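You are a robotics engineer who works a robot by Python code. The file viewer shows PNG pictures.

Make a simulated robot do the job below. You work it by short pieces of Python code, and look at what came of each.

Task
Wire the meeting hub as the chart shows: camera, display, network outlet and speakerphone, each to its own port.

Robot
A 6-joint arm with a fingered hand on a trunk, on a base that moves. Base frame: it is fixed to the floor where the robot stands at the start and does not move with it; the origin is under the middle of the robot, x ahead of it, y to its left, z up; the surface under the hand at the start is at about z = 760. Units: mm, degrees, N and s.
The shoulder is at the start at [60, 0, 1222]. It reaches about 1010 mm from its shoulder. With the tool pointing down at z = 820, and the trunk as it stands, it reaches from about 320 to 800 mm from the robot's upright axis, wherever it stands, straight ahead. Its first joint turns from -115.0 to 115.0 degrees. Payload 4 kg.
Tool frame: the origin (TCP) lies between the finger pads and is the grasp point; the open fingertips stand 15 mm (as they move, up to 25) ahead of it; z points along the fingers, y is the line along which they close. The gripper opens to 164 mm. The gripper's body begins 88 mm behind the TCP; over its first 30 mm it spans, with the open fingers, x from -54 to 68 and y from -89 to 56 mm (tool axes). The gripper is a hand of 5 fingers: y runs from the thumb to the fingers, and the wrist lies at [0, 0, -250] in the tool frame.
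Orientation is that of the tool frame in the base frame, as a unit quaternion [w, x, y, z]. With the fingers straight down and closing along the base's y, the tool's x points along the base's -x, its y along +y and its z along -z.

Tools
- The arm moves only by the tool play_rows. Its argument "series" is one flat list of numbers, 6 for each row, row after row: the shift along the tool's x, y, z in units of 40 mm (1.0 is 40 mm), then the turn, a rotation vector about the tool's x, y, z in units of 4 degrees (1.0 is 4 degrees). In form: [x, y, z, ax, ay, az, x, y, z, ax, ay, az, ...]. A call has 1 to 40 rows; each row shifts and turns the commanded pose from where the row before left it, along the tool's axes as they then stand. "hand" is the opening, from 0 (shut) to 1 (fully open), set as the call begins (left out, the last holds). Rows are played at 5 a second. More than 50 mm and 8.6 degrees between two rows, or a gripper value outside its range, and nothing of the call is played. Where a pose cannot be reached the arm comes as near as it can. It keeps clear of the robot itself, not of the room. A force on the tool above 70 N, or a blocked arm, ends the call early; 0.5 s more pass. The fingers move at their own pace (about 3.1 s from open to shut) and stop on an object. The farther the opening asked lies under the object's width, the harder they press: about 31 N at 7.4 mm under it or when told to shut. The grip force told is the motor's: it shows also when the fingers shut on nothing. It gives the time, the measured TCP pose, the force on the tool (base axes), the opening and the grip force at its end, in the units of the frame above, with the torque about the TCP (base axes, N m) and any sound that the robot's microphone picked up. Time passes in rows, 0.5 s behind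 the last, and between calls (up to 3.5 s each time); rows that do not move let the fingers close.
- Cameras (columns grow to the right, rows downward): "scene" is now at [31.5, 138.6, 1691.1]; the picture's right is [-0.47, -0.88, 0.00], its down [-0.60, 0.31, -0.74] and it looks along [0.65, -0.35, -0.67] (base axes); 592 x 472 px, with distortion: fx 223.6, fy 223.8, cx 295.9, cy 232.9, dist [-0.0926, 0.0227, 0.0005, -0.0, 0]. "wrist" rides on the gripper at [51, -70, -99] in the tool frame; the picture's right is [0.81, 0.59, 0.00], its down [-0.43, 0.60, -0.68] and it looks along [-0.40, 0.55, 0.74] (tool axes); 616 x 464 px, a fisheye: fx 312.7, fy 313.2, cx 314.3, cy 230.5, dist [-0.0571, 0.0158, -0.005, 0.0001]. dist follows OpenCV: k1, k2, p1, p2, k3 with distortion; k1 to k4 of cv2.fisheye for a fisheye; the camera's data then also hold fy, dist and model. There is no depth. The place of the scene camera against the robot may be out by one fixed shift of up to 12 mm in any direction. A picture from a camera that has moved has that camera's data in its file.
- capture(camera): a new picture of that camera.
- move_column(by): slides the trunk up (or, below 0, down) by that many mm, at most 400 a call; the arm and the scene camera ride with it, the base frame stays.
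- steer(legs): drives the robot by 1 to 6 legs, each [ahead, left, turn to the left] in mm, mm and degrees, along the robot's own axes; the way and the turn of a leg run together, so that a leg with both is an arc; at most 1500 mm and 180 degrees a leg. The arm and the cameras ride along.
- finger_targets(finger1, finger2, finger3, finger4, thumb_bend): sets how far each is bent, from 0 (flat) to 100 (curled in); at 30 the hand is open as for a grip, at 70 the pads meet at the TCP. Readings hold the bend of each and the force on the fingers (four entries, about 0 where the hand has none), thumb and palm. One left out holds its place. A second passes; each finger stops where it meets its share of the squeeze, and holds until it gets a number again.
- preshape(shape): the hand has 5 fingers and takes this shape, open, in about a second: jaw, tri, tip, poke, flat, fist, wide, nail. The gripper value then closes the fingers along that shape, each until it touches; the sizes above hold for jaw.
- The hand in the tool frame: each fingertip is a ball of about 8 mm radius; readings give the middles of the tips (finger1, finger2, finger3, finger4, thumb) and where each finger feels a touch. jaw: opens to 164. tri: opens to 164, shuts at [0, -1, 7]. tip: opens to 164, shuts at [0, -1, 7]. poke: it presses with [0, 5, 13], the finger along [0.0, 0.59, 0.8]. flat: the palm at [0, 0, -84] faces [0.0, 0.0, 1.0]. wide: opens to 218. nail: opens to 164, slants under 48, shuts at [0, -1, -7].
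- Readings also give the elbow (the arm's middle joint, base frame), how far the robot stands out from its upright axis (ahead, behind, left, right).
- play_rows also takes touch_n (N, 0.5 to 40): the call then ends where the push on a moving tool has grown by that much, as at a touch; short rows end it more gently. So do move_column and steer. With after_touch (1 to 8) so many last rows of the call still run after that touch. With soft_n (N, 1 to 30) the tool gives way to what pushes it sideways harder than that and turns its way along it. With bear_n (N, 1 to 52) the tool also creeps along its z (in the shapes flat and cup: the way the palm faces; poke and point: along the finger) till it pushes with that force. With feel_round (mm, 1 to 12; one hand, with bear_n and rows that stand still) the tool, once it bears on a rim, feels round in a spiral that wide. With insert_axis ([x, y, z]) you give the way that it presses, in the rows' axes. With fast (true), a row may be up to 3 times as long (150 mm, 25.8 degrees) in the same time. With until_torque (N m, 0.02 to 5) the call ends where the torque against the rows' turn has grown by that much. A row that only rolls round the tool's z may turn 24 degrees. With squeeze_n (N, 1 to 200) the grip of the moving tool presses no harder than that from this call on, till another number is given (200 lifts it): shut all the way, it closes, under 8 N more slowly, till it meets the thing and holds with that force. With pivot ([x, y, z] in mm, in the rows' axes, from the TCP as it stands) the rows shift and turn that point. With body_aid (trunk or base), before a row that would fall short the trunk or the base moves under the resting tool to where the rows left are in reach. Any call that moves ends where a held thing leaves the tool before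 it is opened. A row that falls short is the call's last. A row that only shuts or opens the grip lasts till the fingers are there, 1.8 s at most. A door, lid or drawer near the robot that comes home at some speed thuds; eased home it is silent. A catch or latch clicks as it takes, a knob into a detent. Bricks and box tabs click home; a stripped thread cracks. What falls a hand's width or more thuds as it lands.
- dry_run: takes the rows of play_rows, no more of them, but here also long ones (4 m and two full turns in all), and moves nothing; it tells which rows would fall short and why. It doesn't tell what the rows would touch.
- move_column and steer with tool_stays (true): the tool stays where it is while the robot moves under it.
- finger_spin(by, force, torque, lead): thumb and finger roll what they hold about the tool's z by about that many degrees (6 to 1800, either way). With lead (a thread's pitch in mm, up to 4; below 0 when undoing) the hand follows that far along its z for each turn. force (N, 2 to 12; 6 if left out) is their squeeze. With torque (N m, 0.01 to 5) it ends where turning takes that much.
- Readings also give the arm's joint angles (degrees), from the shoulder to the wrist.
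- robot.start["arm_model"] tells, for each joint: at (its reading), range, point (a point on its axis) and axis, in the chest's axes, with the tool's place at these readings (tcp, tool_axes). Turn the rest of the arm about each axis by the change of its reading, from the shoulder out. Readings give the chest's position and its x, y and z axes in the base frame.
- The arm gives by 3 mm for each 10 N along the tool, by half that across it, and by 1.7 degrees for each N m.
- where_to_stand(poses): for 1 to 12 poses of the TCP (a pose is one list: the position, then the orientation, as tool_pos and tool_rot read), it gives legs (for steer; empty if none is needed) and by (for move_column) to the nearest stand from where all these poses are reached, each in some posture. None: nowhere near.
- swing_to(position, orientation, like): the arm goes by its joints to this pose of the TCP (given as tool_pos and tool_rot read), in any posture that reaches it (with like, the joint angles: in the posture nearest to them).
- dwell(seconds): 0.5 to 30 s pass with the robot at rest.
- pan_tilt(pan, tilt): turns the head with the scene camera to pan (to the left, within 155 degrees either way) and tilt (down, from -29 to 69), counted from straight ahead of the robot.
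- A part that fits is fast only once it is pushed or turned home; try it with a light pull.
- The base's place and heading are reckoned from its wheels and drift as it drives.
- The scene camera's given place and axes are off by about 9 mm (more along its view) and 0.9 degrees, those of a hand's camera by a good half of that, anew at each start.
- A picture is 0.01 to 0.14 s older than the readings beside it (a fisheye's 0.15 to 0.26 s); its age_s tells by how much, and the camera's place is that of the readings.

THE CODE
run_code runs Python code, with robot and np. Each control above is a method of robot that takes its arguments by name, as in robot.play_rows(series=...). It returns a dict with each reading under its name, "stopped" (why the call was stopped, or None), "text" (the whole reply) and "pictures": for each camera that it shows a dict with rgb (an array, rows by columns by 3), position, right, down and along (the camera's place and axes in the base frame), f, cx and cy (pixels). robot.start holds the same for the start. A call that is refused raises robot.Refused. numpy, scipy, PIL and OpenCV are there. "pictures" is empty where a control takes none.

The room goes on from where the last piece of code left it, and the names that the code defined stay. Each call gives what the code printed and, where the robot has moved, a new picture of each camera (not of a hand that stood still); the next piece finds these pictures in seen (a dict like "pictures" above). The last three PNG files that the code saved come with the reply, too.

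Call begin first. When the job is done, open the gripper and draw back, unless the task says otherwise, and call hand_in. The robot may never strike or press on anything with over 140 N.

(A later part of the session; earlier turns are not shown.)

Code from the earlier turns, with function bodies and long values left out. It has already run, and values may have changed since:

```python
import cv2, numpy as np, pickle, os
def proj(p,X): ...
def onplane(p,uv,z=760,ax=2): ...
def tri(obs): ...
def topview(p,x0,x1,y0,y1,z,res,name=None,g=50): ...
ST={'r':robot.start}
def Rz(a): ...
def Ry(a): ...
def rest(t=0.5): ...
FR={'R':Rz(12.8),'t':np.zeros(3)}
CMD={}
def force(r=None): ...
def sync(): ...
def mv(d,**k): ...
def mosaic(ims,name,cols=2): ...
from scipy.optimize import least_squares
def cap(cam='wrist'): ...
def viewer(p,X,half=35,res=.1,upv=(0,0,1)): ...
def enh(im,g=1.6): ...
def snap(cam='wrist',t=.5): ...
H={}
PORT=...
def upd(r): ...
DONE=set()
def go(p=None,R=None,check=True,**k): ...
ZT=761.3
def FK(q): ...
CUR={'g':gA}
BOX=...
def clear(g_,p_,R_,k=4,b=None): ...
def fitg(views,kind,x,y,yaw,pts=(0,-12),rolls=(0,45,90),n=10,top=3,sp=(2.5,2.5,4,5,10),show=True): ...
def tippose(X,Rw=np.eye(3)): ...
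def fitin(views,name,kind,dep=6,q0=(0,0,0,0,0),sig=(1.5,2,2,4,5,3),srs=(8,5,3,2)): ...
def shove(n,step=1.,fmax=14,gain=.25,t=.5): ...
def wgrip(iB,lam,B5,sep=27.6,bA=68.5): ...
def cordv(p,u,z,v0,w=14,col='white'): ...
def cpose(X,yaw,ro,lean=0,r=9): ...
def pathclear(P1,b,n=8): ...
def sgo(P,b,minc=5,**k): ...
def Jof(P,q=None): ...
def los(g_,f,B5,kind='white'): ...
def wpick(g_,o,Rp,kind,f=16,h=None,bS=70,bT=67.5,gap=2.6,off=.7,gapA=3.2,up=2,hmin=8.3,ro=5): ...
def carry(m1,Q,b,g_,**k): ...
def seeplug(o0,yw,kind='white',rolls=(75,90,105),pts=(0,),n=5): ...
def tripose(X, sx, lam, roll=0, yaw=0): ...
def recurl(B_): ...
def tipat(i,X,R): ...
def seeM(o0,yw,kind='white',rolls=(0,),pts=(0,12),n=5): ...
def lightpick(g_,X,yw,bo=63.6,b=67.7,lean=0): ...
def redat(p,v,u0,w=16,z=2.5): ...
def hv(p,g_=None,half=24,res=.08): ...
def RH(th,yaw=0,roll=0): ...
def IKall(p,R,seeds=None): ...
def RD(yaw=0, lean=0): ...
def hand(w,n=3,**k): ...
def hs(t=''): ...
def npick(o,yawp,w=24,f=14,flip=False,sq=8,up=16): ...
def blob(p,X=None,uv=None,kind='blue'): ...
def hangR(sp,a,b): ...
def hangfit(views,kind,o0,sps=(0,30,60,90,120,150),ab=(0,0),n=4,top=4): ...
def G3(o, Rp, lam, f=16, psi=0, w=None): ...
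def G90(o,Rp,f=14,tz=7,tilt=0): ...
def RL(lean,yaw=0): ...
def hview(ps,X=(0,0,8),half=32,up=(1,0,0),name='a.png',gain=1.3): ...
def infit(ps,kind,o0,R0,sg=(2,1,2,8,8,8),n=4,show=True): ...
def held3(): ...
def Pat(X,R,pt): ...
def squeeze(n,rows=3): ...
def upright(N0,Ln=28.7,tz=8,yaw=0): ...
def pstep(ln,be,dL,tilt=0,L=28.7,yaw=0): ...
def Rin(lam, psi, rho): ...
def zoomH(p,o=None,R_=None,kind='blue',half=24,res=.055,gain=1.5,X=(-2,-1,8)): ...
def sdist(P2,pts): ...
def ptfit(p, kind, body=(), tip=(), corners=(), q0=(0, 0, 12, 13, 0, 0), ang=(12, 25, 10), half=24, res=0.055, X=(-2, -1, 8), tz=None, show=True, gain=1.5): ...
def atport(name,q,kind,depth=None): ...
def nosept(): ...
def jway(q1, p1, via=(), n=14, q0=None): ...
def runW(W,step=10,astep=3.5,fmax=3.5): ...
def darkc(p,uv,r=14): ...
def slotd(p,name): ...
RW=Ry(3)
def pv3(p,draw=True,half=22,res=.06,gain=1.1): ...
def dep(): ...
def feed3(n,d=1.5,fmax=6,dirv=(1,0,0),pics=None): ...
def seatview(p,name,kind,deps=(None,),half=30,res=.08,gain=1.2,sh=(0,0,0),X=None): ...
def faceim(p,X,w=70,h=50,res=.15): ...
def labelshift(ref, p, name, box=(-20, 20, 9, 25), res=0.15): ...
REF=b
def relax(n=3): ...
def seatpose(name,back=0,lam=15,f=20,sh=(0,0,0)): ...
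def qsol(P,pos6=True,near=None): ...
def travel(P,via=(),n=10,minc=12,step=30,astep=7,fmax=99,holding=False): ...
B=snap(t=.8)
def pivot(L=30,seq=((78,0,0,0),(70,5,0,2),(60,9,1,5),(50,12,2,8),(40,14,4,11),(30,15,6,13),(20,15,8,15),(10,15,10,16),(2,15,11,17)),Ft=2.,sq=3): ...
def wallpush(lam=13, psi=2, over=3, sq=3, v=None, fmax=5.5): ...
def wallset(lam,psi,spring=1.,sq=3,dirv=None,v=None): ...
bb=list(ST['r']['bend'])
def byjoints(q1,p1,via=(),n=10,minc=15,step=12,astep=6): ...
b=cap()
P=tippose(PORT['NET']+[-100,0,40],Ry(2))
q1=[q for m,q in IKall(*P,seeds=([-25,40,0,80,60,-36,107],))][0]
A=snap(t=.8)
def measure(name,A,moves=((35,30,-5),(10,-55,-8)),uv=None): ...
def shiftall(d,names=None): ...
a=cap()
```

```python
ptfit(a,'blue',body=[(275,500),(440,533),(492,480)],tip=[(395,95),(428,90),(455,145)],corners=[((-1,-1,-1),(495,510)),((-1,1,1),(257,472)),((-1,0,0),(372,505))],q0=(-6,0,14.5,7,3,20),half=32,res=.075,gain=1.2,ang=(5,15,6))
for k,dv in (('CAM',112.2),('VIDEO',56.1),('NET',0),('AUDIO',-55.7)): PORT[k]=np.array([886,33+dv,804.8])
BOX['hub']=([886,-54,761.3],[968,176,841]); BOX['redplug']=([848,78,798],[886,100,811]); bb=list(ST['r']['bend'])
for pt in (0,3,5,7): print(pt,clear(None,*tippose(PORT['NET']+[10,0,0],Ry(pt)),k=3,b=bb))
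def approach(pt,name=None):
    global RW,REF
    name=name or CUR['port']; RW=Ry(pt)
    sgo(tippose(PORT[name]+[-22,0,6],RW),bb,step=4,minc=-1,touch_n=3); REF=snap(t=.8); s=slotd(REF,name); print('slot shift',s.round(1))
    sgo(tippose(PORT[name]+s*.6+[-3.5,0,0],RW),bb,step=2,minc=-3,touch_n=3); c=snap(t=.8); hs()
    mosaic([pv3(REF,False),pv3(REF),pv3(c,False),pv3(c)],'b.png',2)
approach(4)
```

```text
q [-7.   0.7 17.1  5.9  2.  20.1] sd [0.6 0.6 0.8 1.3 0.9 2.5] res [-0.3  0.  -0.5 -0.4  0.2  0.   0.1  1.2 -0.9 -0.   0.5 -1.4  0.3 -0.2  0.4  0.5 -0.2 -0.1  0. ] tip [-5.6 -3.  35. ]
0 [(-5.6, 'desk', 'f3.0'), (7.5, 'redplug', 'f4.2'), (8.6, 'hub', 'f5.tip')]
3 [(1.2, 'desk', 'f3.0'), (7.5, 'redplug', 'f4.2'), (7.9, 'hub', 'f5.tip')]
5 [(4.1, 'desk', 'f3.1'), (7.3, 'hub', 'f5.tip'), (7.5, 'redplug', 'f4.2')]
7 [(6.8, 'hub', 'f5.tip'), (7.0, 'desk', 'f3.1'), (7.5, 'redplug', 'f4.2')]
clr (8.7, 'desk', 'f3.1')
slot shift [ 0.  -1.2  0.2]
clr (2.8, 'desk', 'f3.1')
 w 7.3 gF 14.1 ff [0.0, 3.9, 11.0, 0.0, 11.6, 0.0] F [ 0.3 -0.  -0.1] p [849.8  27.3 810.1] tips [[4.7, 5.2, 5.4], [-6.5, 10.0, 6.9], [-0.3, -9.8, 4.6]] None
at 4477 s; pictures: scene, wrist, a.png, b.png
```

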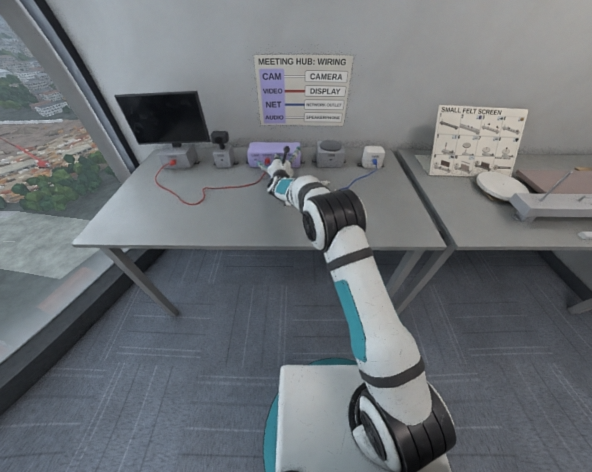

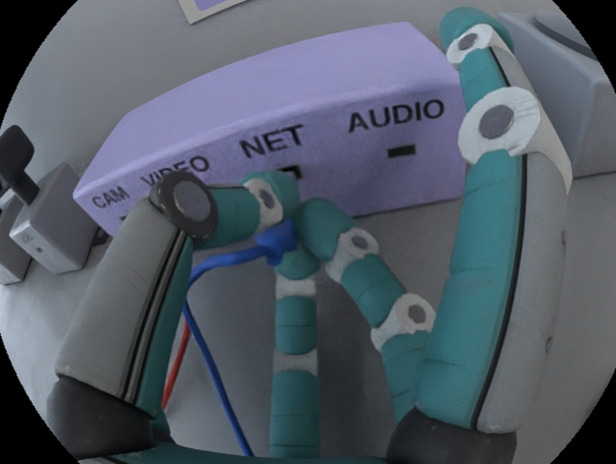

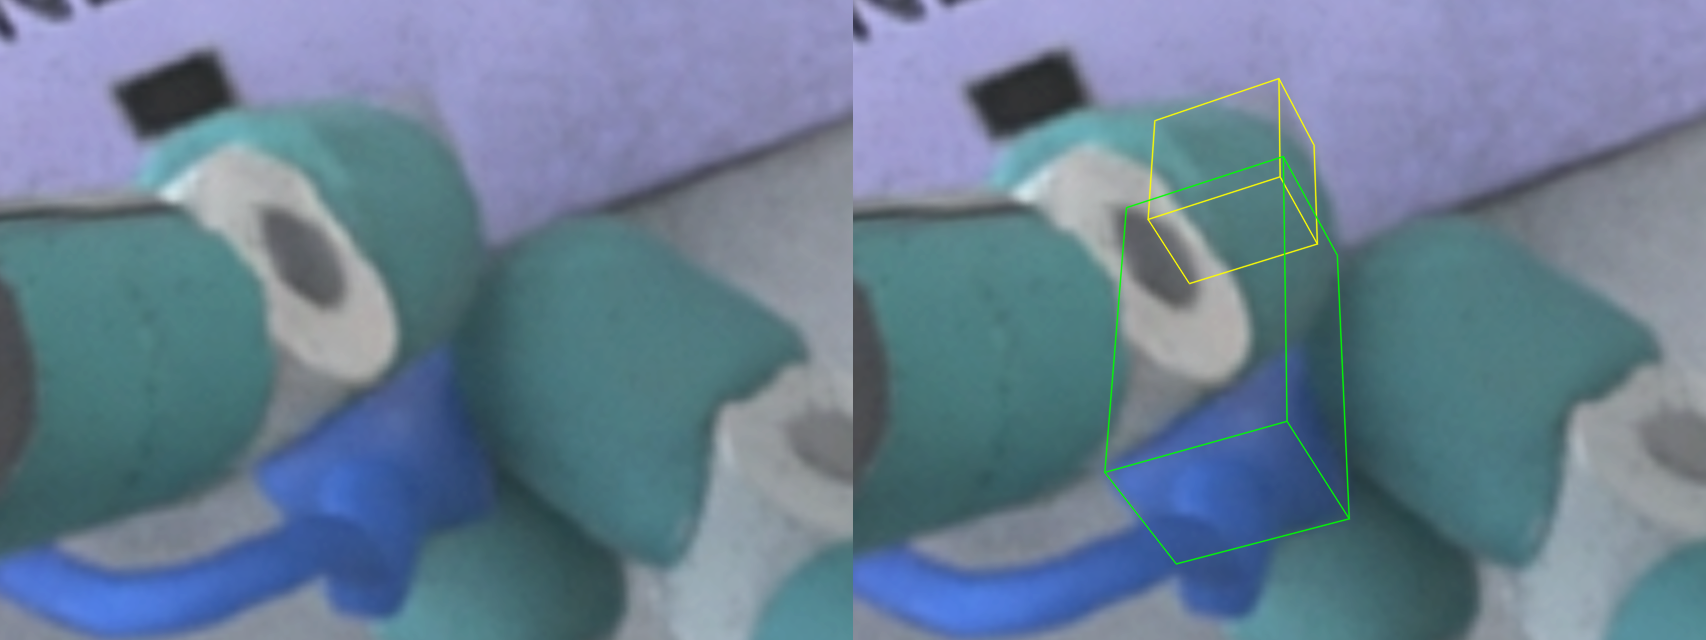

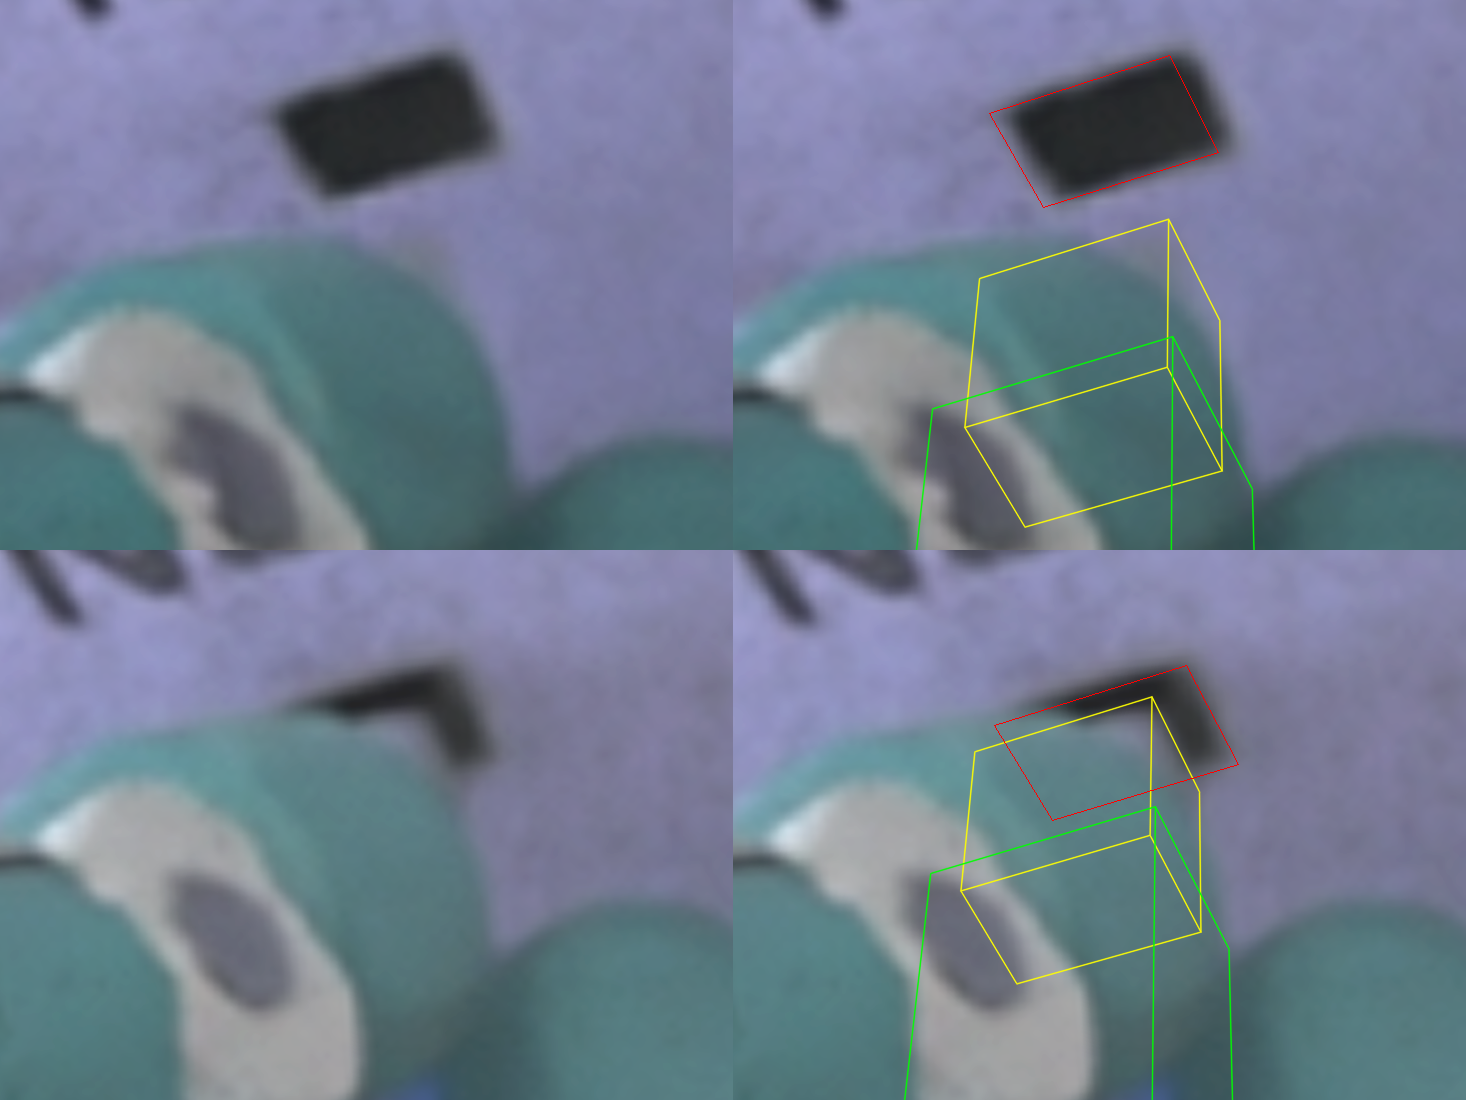

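```python
mv([0,-.8,0],step=1,show=False); pics=[]; feed3(8,1.5,8,pics=pics); mosaic([pv3(p,False,res=.1) for p in pics[-6:]],'a.png',3)
```

```text
tip [ 0.7  0.5 -0.2] F [ 0.1  0.3 -0.1] ff [0.0, 3.9, 11.1, 0.0, 11.5] w 7.3
tip [ 2.1  0.3 -0.7] F [-0.3 -0.1 -0.1] ff [0.1, 3.9, 11.2, 0.1, 11.6] w 7.3
tip [ 2.3 -0.1 -0. ] F [-0.4 -0.1 -0.3] ff [0.1, 3.9, 11.1, 0.0, 11.6] w 7.3
tip [4.4 0.5 0. ] F [-2.  -0.6 -0.5] ff [0.0, 6.5, 15.6, 0.0, 17.2] w 7.2
tip [ 5.   0.9 -0.4] F [-3.7 -0.5 -0.1] ff [0.1, 6.5, 16.6, 0.0, 18.5] w 7.1
tip [ 6.8  1.6 -0.8] F [-4.8 -1.2  0.2] ff [0.0, 7.0, 16.9, 0.0, 19.0] w 7.0
tip [ 6.4  1.3 -1.4] F [-5.7 -1.5  0.2] ff [0.0, 6.7, 17.4, 0.0, 19.2] w 7.5
tip [ 8.3  0.3 -2.5] F [-7.8 -1.5 -0.2] ff [0.0, 6.9, 17.3, 0.0, 18.9] w 7.8
at 4488 s; pictures: scene, wrist, a.png
```

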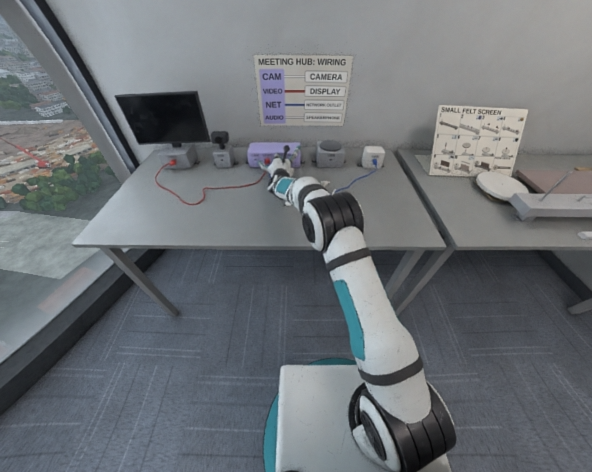

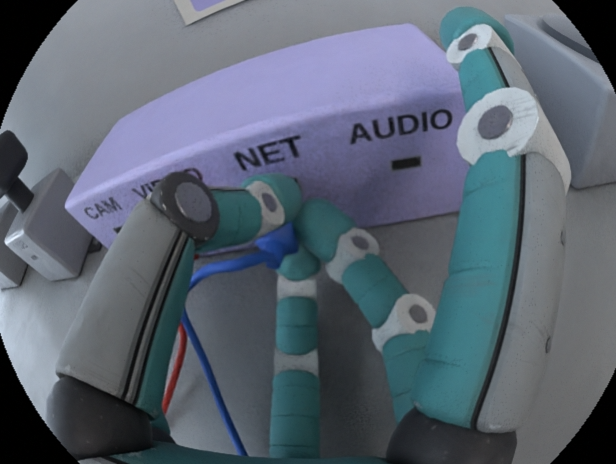

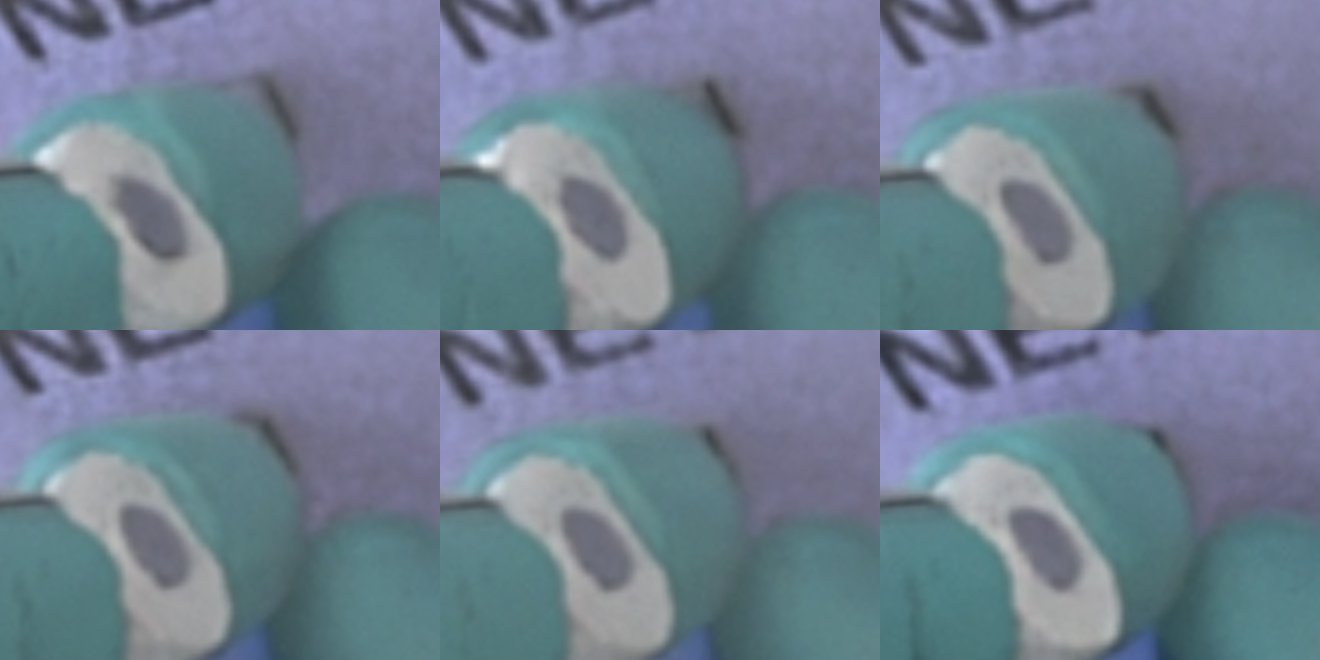

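```python
HEARD=[]
def sounds(r):
    s=[l for l in r['text'].split('\n') if any(w in l.lower() for w in('sound','heard','click','thud','microphone'))]
    if s: print('   SOUND',s); HEARD.extend(s)
def home(n=12,fmax=24,d=1.5,dirv=(1,0,.1)):
    HEARD.clear()
    for i in range(n):
        mv(np.array(dirv)*d,step=d,show=False); rest(.5); F=force(); print('tip',dep(),'F',F.round(1),'ff',ST['r']['finger forces'][:5],'w',ST['r']['grip_width'])
        if HEARD: mv([1.5,0,0],step=1.5,show=False); rest(.5); print('after',force().round(1)); break
        if -F[0]>fmax or not held3() or np.hypot(F[1],F[2])>8: break
    return bool(HEARD)
squeeze(28,3); print(home()); a=cap(); sh,sc=labelshift(REF,a,'NET'); mosaic(seatview(a,'NET','blue',(None,8),res=.1,sh=sh),'a.png',3)
```

```text
tip [ 8.8  1.7 -1.1] F [-9.3 -2.  -0.6] ff [0.0, 10.4, 24.5, 0.0, 27.2] w 8.0
tip [ 9.6  0.2 -2. ] F [-11.   -2.5  -0.6] ff [0.0, 11.1, 24.9, 0.0, 27.5] w 8.3
tip [10.6  0.7 -1.2] F [-13.3  -2.9  -0.5] ff [0.0, 11.4, 25.2, 0.0, 27.3] w 8.3
tip [12.4  2.5 -0.5] F [-15.6  -3.4  -1. ] ff [0.1, 11.1, 25.6, 0.0, 26.5] w 8.1
tip [12.1  0.9 -2. ] F [-17.   -2.9  -1.8] ff [0.0, 11.3, 25.9, 0.0, 26.3] w 8.1
   SOUND ['heard: snap']
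tip [17.1 -0.7 -0.4] F [-12.8  -4.2  -1.8] ff [0.1, 13.9, 20.7, 0.0, 25.9] w 8.1
after [-14.7  -3.6  -2.3]
True
at 4498 s; pictures: scene, wrist, a.png
```

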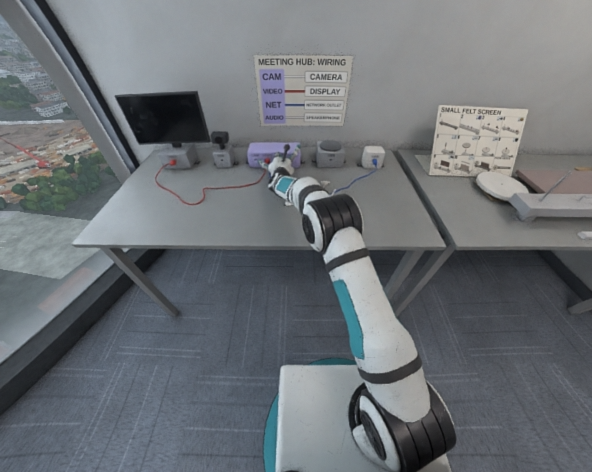

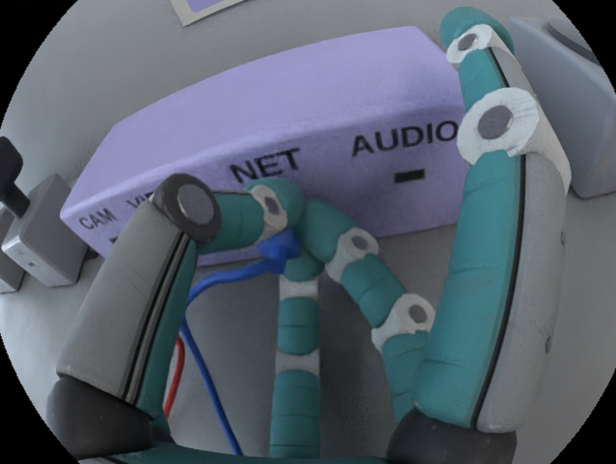

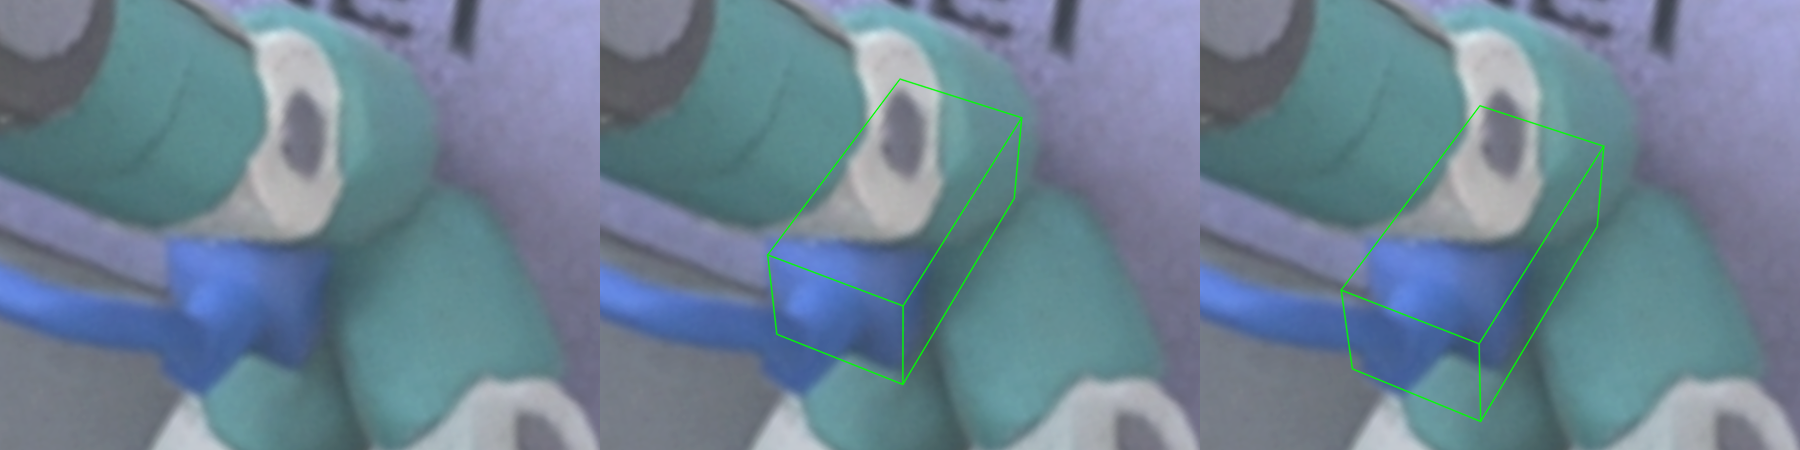

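```python
DONE.add('NET')
def letgo3(w=21):
    relax(4); squeeze(6,3); relax(2); hand(w,5); rest(.5); hs('open')
    mv([-20,0,2],step=3,touch_n=3,show=False); a=snap(); hs(); mv([-45,0,8],step=5,touch_n=3,show=False); b=snap(); hs(); return a,b
a,b=letgo3(); mosaic([a['rgb'],b['rgb']],'b.png',2)
```

```text
relaxed [-0.8  1.2  1.6]
relaxed [-0.9 -0.7  0. ]
open w 21.8 gF 0.1 ff [0.1, 0.2, 5.6, 0.1, 0.0, 0.1] F [ 1.9 -1.4  4.4] p [867.   24.3 811.3] tips [[9.6, 13.6, 6.1], [-11.9, 15.4, 6.4], [0.0, -18.9, 6.6]] None
 w 21.4 gF 0.1 ff [0.0, 0.0, 2.5, 0.1, 0.0, 0.0] F [0.8 0.2 3.4] p [844.6  25.8 810.2] tips [[9.6, 13.6, 6.1], [-10.6, 15.4, 7.0], [0.0, -18.9, 6.6]] None
 w 21.3 gF 0.0 ff [0.0, 0.0, 0.0, 0.1, 0.1, 0.0] F [-0.1  0.3  0.2] p [798.7  27.  817.3] tips [[9.6, 13.6, 6.1], [-10.3, 15.4, 6.6], [0.5, -19.1, 6.4]] None
at 4515 s; pictures: scene, wrist, b.png
```

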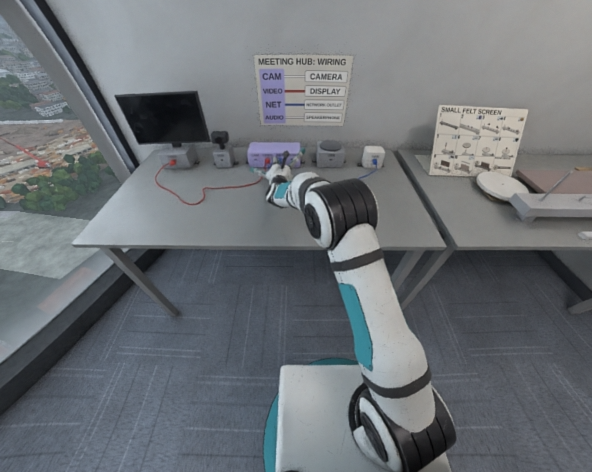

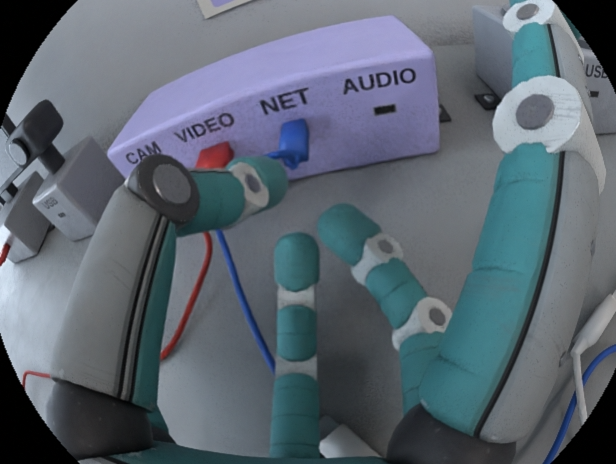

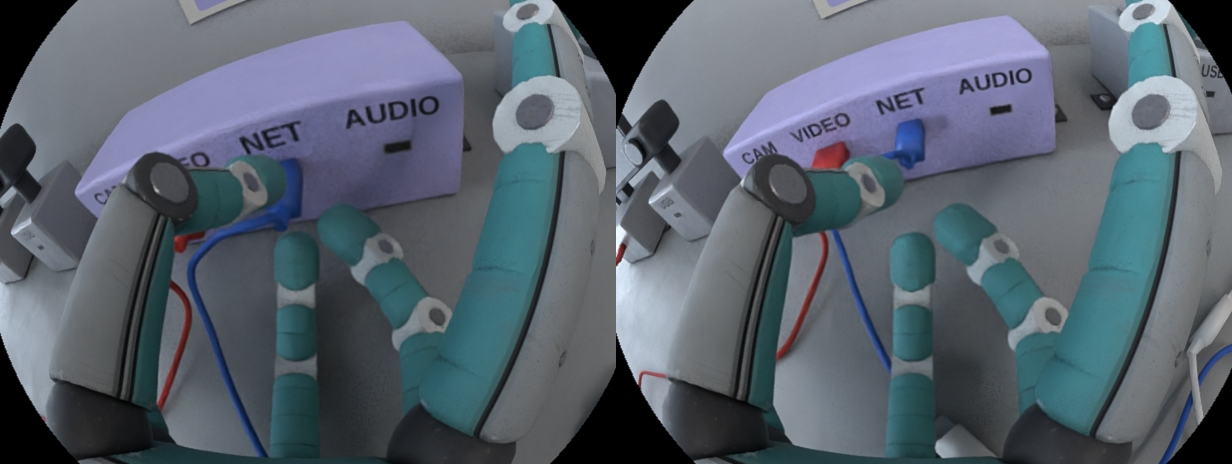

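```python
def byjoints(q1,p1,via=(),n=10,minc=15,step=12,astep=6,hold=True):
    q0=np.array(ST['r']['joint angles']); pts=np.array([CMD['p'],*via,p1],float); s=np.r_[0,np.cumsum(np.linalg.norm(np.diff(pts,axis=0),axis=1))]+1e-6*np.arange(len(pts)); s/=s[-1]; q=q0.copy(); W=[]; q1=np.array(q1,float); b_=list(ST['r']['bend'])
    for f in np.linspace(0,1,n+1)[1:]:
        p=np.array([np.interp(f,s,pts[:,i]) for i in range(3)]); w=q0[4:]+(q1-q0[4:])*f; q[4:]=w
        def rs(x):
            qq=q.copy(); qq[[0,1,3]]=x; return FK(qq)[0]-p
        q[[0,1,3]]=least_squares(rs,q[[0,1,3]]).x; p_,R=FK(q); c=clear(None,p_,R,k=1,b=b_)[0]; assert c[0]>minc and np.linalg.norm(p_-p)<3 and 5<q[3]<145 and q[1]>-16,(p,q,c); W.append((p,R))
    for p,R in W:
        go(p,R,step=step,astep=astep,show=False)
        if hold and not held3(): hs('lost'); return False
    print('J',np.round(ST['r']['joint angles'])); return True
mv([-50,-20,70],step=15,show=False); byjoints([0,68,15],[620,-90,890],n=12,step=25,astep=7,hold=False)
upd(robot.preshape(shape='nail')); hand(110,8); go([620,-90,880],RD(0,10),show=False); A=snap(t=.8)
topview(A,520,900,-330,130,ZT+4,.45,'a.png');
```

```text
J [-12.  28.   0.  70.  -0.  69.  15.]
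at 4532 s; pictures: scene, wrist, a.png
```

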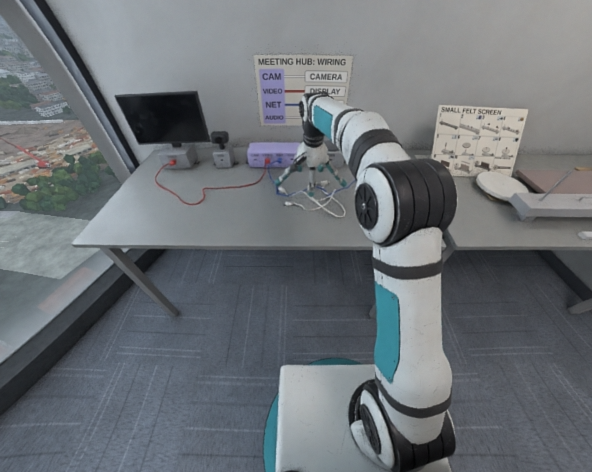

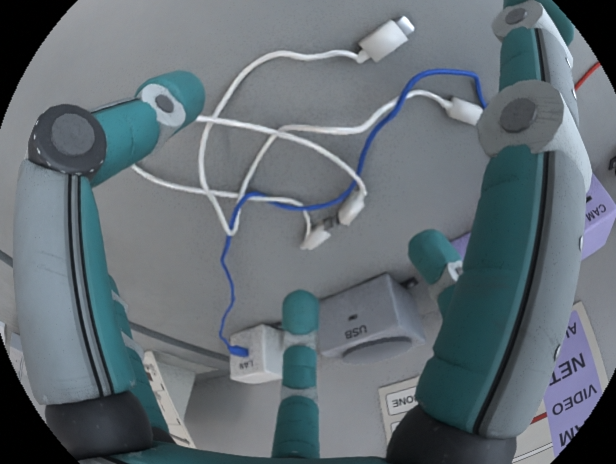

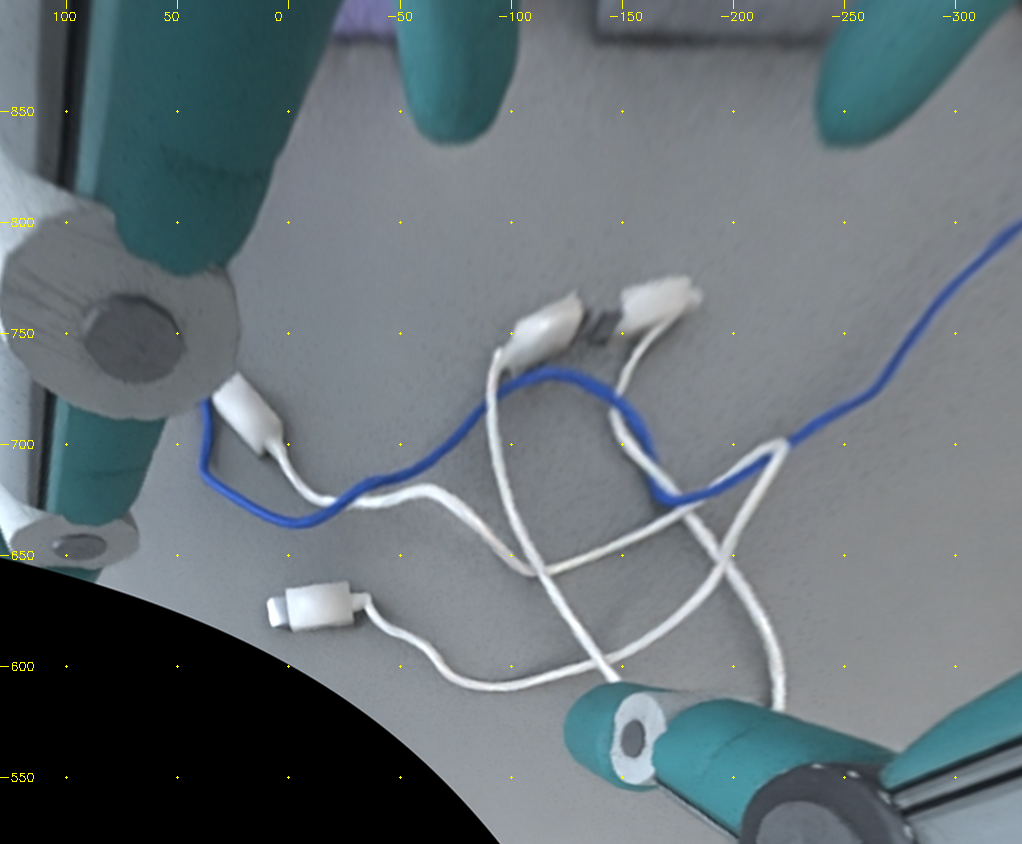

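```python
r=upd(robot.steer(legs=[[75,0,0]])); rest(1); sync(); print(r['stopped'],'chest',FR['R']@np.array(ST['r']['chest position']))
upd(robot.preshape(shape='tip')); hand(70,8); bb=[0,53,53,0,53]
for yw in (205,25): print(yw,Jof((np.array([750,-115,780.]),RD(yw-360 if yw>180 else yw))),clear(None,np.array([750,-115,776.]),RD(yw),k=2,b=[0,63,63,0,63]))
sgo((np.array([740,-115,835.]),RD(25,6)),bb,step=15,astep=6); A=snap(t=.8); sgo((np.array([745,-118,803.]),RD(25,0)),bb,step=10); B=snap(t=.8)
mosaic([topview(p,690,800,-200,-70,ZT+6,.22,g=20) for p in (A,B)],'b.png',2)
```

```text
None chest [ -12.13 -219.24  863.2 ]
205 [ -9.  53.   0.  44.   0.  82. 163.] [(-0.3, 'desk', 'f2.tip'), (34.7, 'spk', 'cam')]
25 [ -9.  53.   0.  45.   0.  82. -17.] [(-0.3, 'desk', 'f2.tip'), (72.7, 'spk', 'f3.1')]
clr (54.2, 'desk', 'f5.tip')
clr (26.7, 'desk', 'f2.tip')
Traceback (most recent call last):
  File "code545", line 4, in <module>
    sgo((np.array([740,-115,835.]),RD(25,6)),bb,step=15,astep=6); A=snap(t=.8); sgo((np.array([745,-118,803.]),RD(25,0)),bb,step=10); B=snap(t=.8)
                                                                                ~~~^^^^^^^^^^^^^^^^^^^^^^^^^^^^^^^^^^^^^^^^^^^^^^^^^
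  File "code399", line 6, in sgo
    k.setdefault('step',6); k.setdefault('astep',4); k.setdefault('show',False); return go(*P,**k)
                                                                                        ~~^^^^^^^^
  File "code77", line 5, in go
    if check and (np.linalg.norm(p_-CMD['p'])>25 or np.linalg.norm(rv(R_@CMD['R'].T))>8): ok(dry(p_,R_))
                                                                                          ~~^^^^^^^^^^^^
  File "code64", line 3, in ok
    if 'every row' not in t: raise RuntimeError(t)
                             ^^^^^^^^^^^^^^^^^^^^^
RuntimeError: would fall short: row 1 (row 1: joint 5 at its end (1 is at the shoulder); short by 10.0 mm and 2.0 degrees; the last pose is in reach with the trunk moved by 50.0 mm; with body_aid the robot looks for a place from which the rows are in reach)
at 4541 s; pictures: scene, wrist
```

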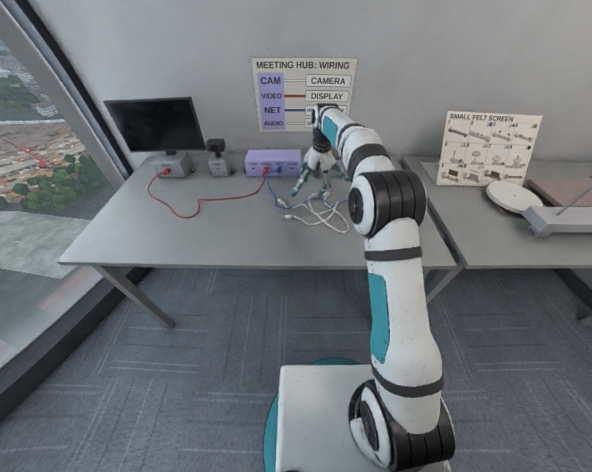

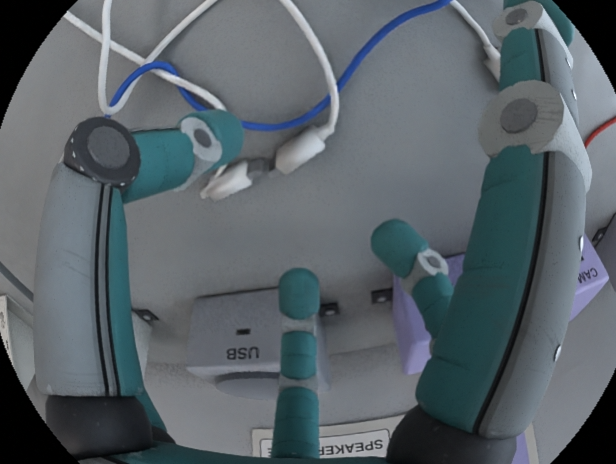

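```python
r=upd(robot.move_column(by=70,tool_stays=True)); rest(.8); sync()
sgo((np.array([735,-115,835.]),RD(-60,4)),bb,step=15,astep=7); sgo((np.array([745,-115,830.]),RD(-150,0)),bb,step=15,astep=7); B=snap(t=.8)
sgo((np.array([748,-115,800.]),RD(-155,0)),bb,step=10); C=snap(t=.8); print(ST['r']['joint angles'])
o,R_=fitg([B,C],'white',756,-131,-67,pts=(0,),rolls=(70,90,110),n=4,top=3); print(o)
mosaic([topview(p,700,800,-190,-70,ZT+6,.22,g=20) for p in (B,C)],'b.png',2)
```

```text
clr (53.9, 'desk', 'f5.tip')
clr (21.2, 'spk', 'f1.tip')
clr (23.7, 'desk', 'f2.tip')
[-8.7, 53.0, 0.0, 51.0, 0.1, 75.6, 163.7]
950 47 [ 757.3 -127.2  -56.5   17.5   55.3    0.2]
871 39 [ 758.7 -127.2  -56.6   23.5   69.1    0.4]
728 34 [ 758.4 -128.8  -59.8   14.4   70.9    0.7]
[ 757.31 -127.16  778.21]
at 4552 s; pictures: scene, wrist, a.png, b.png
```

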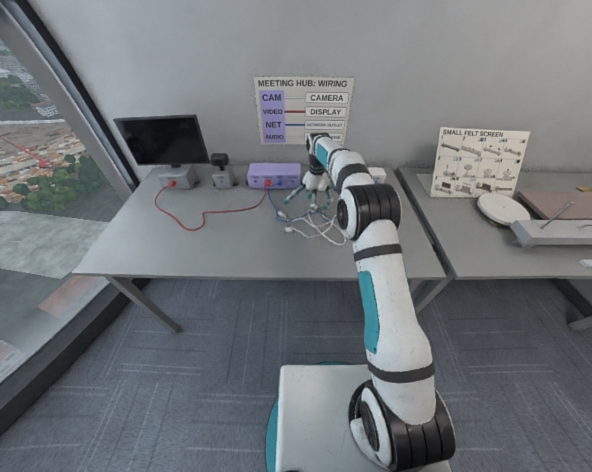

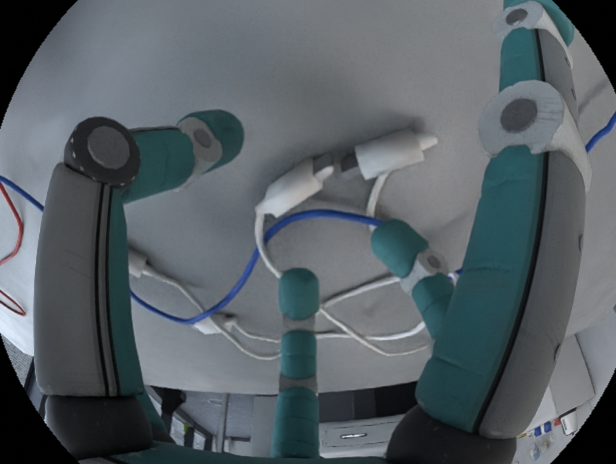

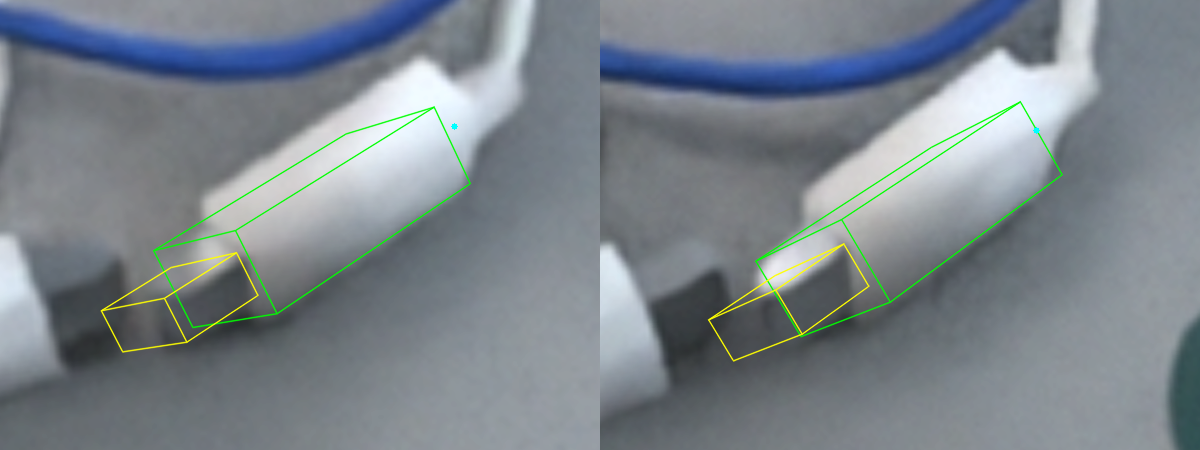

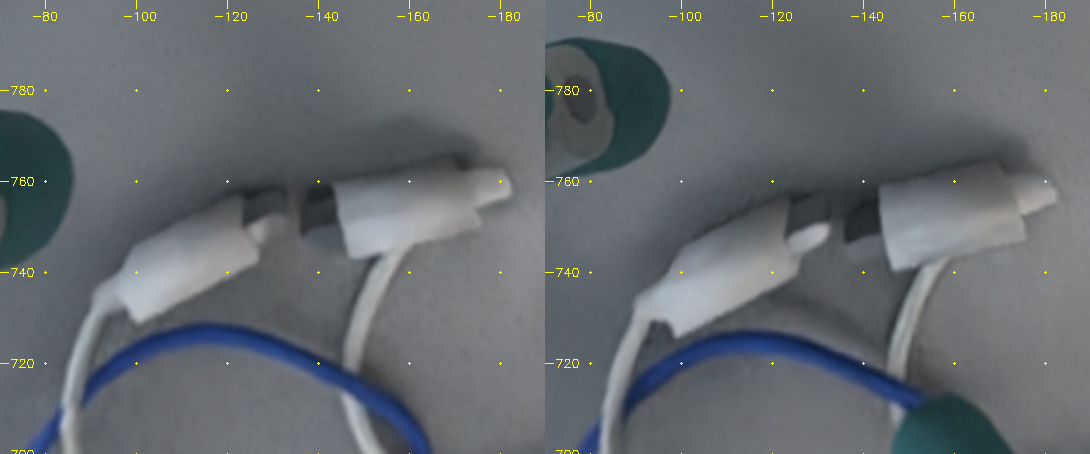

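```python
o,R_=fitg([B,C],'white',750,-123.5,-62,pts=(0,),rolls=(85,95),n=2,top=2,show=False,sp=(1,1,2,2,5)); yw=-62.; o=np.array([750,-123.5,769]); Rr=RD(yw-90)
t=np.array(ST['r']['fingertips']); V=(t[1]+t[2])/2; side=Rr[:,1]; Xv=np.array([o[0],o[1],ZT+9.5])+Rz(yw)@[-14,0,0]+side*14
hand(66,3); t=np.array(ST['r']['fingertips']); V=(t[1]+t[2])/2
go(*Pat(Xv+[0,0,22],Rr,V),step=8,show=False); mv([0,0,-22],step=1.5,touch_n=2,show=False); rest(.5); hs('down'); a=cap()
mv(side*24,step=3,show=False); mv([0,0,28],step=5,show=False); go([748,-115,800],RD(-155,0),step=8,show=False); D=snap(t=.8)
o,R_=fitg([D],'white',750,-123.5,-62,pts=(0,),rolls=(85,95),n=2,top=2,sp=(1,1,2,2,5)); mosaic([topview(p,690,800,-190,-70,ZT+6,.22,g=20) for p in (a,D)],'b.png',2)
```

```text
1462 57 [ 751.8 -124.8  -62.4    2.1   90.9    1. ]
1462 57 [ 751.8 -124.8  -62.4    2.1   90.9    1. ]
t 4558.4 pos [ 760.4 -102.1  779.5] dcmd [0. 0. 0.] [0. 0. 0.] F [0.6 0.4 2.1] w 67.0 J [ -9  58   0  45   0  77 161] STOP: stopped in row 15: the force on the tool changed by as much as was asked; the commanded pose now lies on the row's line, as far along as the tool got []
down w 66.9 gF 0.0 ff [0.1, 0.1, 0.1, 0.0, 0.0, 0.1] F [-0.1  0.7  1.9] p [ 760.4 -102.   779.6] tips [[24.2, 32.8, 5.3], [-24.2, 32.7, 6.6], [-0.3, -40.1, 6.7]] None
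1111 42 [ 751.9 -125.2  -62.2    1.1   92.7    0.3]
1111 42 [ 751.9 -125.2  -62.2    1.1   92.7    0.3]
at 4564 s; pictures: scene, wrist, a.png, b.png
```

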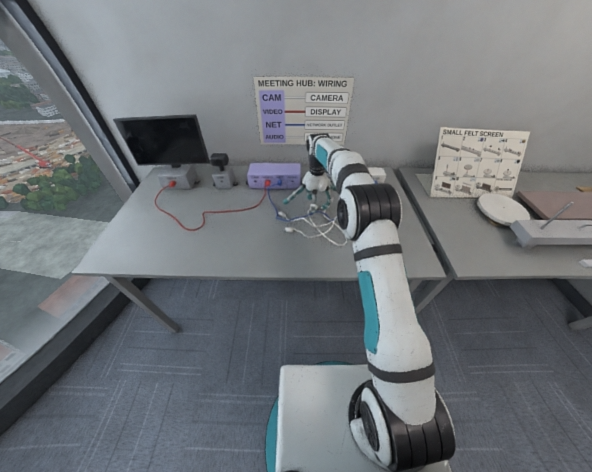

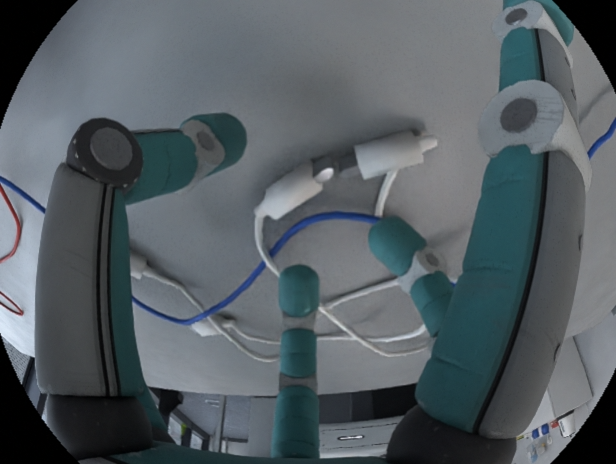

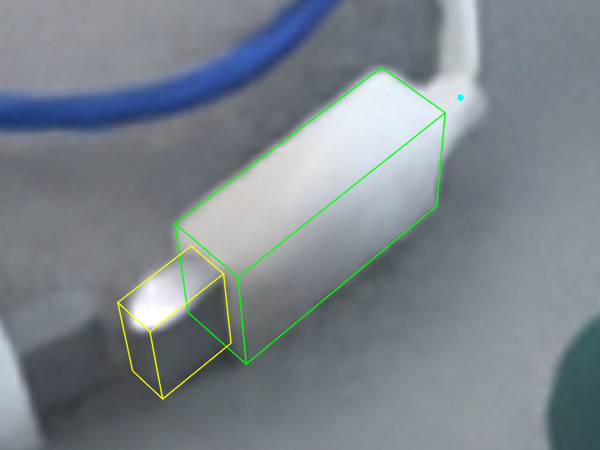

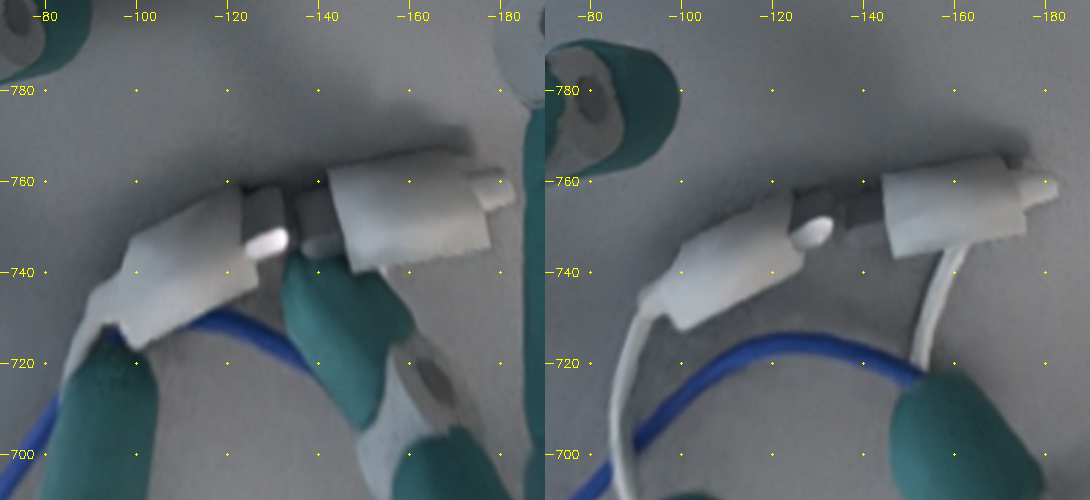

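```python
o=np.array([751.9,-125,769]); npick(o,-62.3,w=17,f=17.5,sq=7,up=25); print(ST['r'].get('touch'))
```

```text
mid [ 0.2 -1.   7.2] 7.3
err [0.1 0.8 0.5]
t 4574.3 pos [ 742.2 -109.   775.6] dcmd [0. 0. 0.] [0. 0. 0.] F [-0.2 -0.2  1.3] w 17.8 J [ -9  53   0  54   0  73 162] STOP: stopped in row 10: the force on the tool changed by as much as was asked; the commanded pose now lies on the row's line, as far along as the tool got []
down w 18.0 gF 0.1 ff [0.0, 0.1, 0.0, 0.0, 0.3, 0.0] F [ 0.2 -0.2  1. ] p [ 742.3 -109.   775.6] tips [[10.2, 13.3, 7.3], [-9.6, 13.2, 5.8], [0.4, -16.9, 6.3]] None
shut w 5.2 gF 7.0 ff [0.0, 6.3, 5.5, 0.0, 8.2, 0.0] F [ 0.3 -0.6  2.8] p [ 743.1 -109.1  775.9] tips [[6.5, 8.9, 7.5], [-7.5, 8.7, 6.9], [0.1, -11.1, 7.4]] None
up w 5.2 gF 7.5 ff [0.0, 5.0, 5.0, 0.1, 7.3, 0.0] F [ 0.3 -0.5 -0.3] p [ 742.9 -109.6  800.3] tips [[6.5, 8.9, 7.5], [-7.5, 8.7, 6.9], [0.1, -11.1, 7.4]] None
[None, [5.0, 5.2, 6.9], [-5.0, 5.0, 6.6], None, [-0.8, -6.6, 6.8]]
at 4580 s; pictures: scene, wrist, a.png
```

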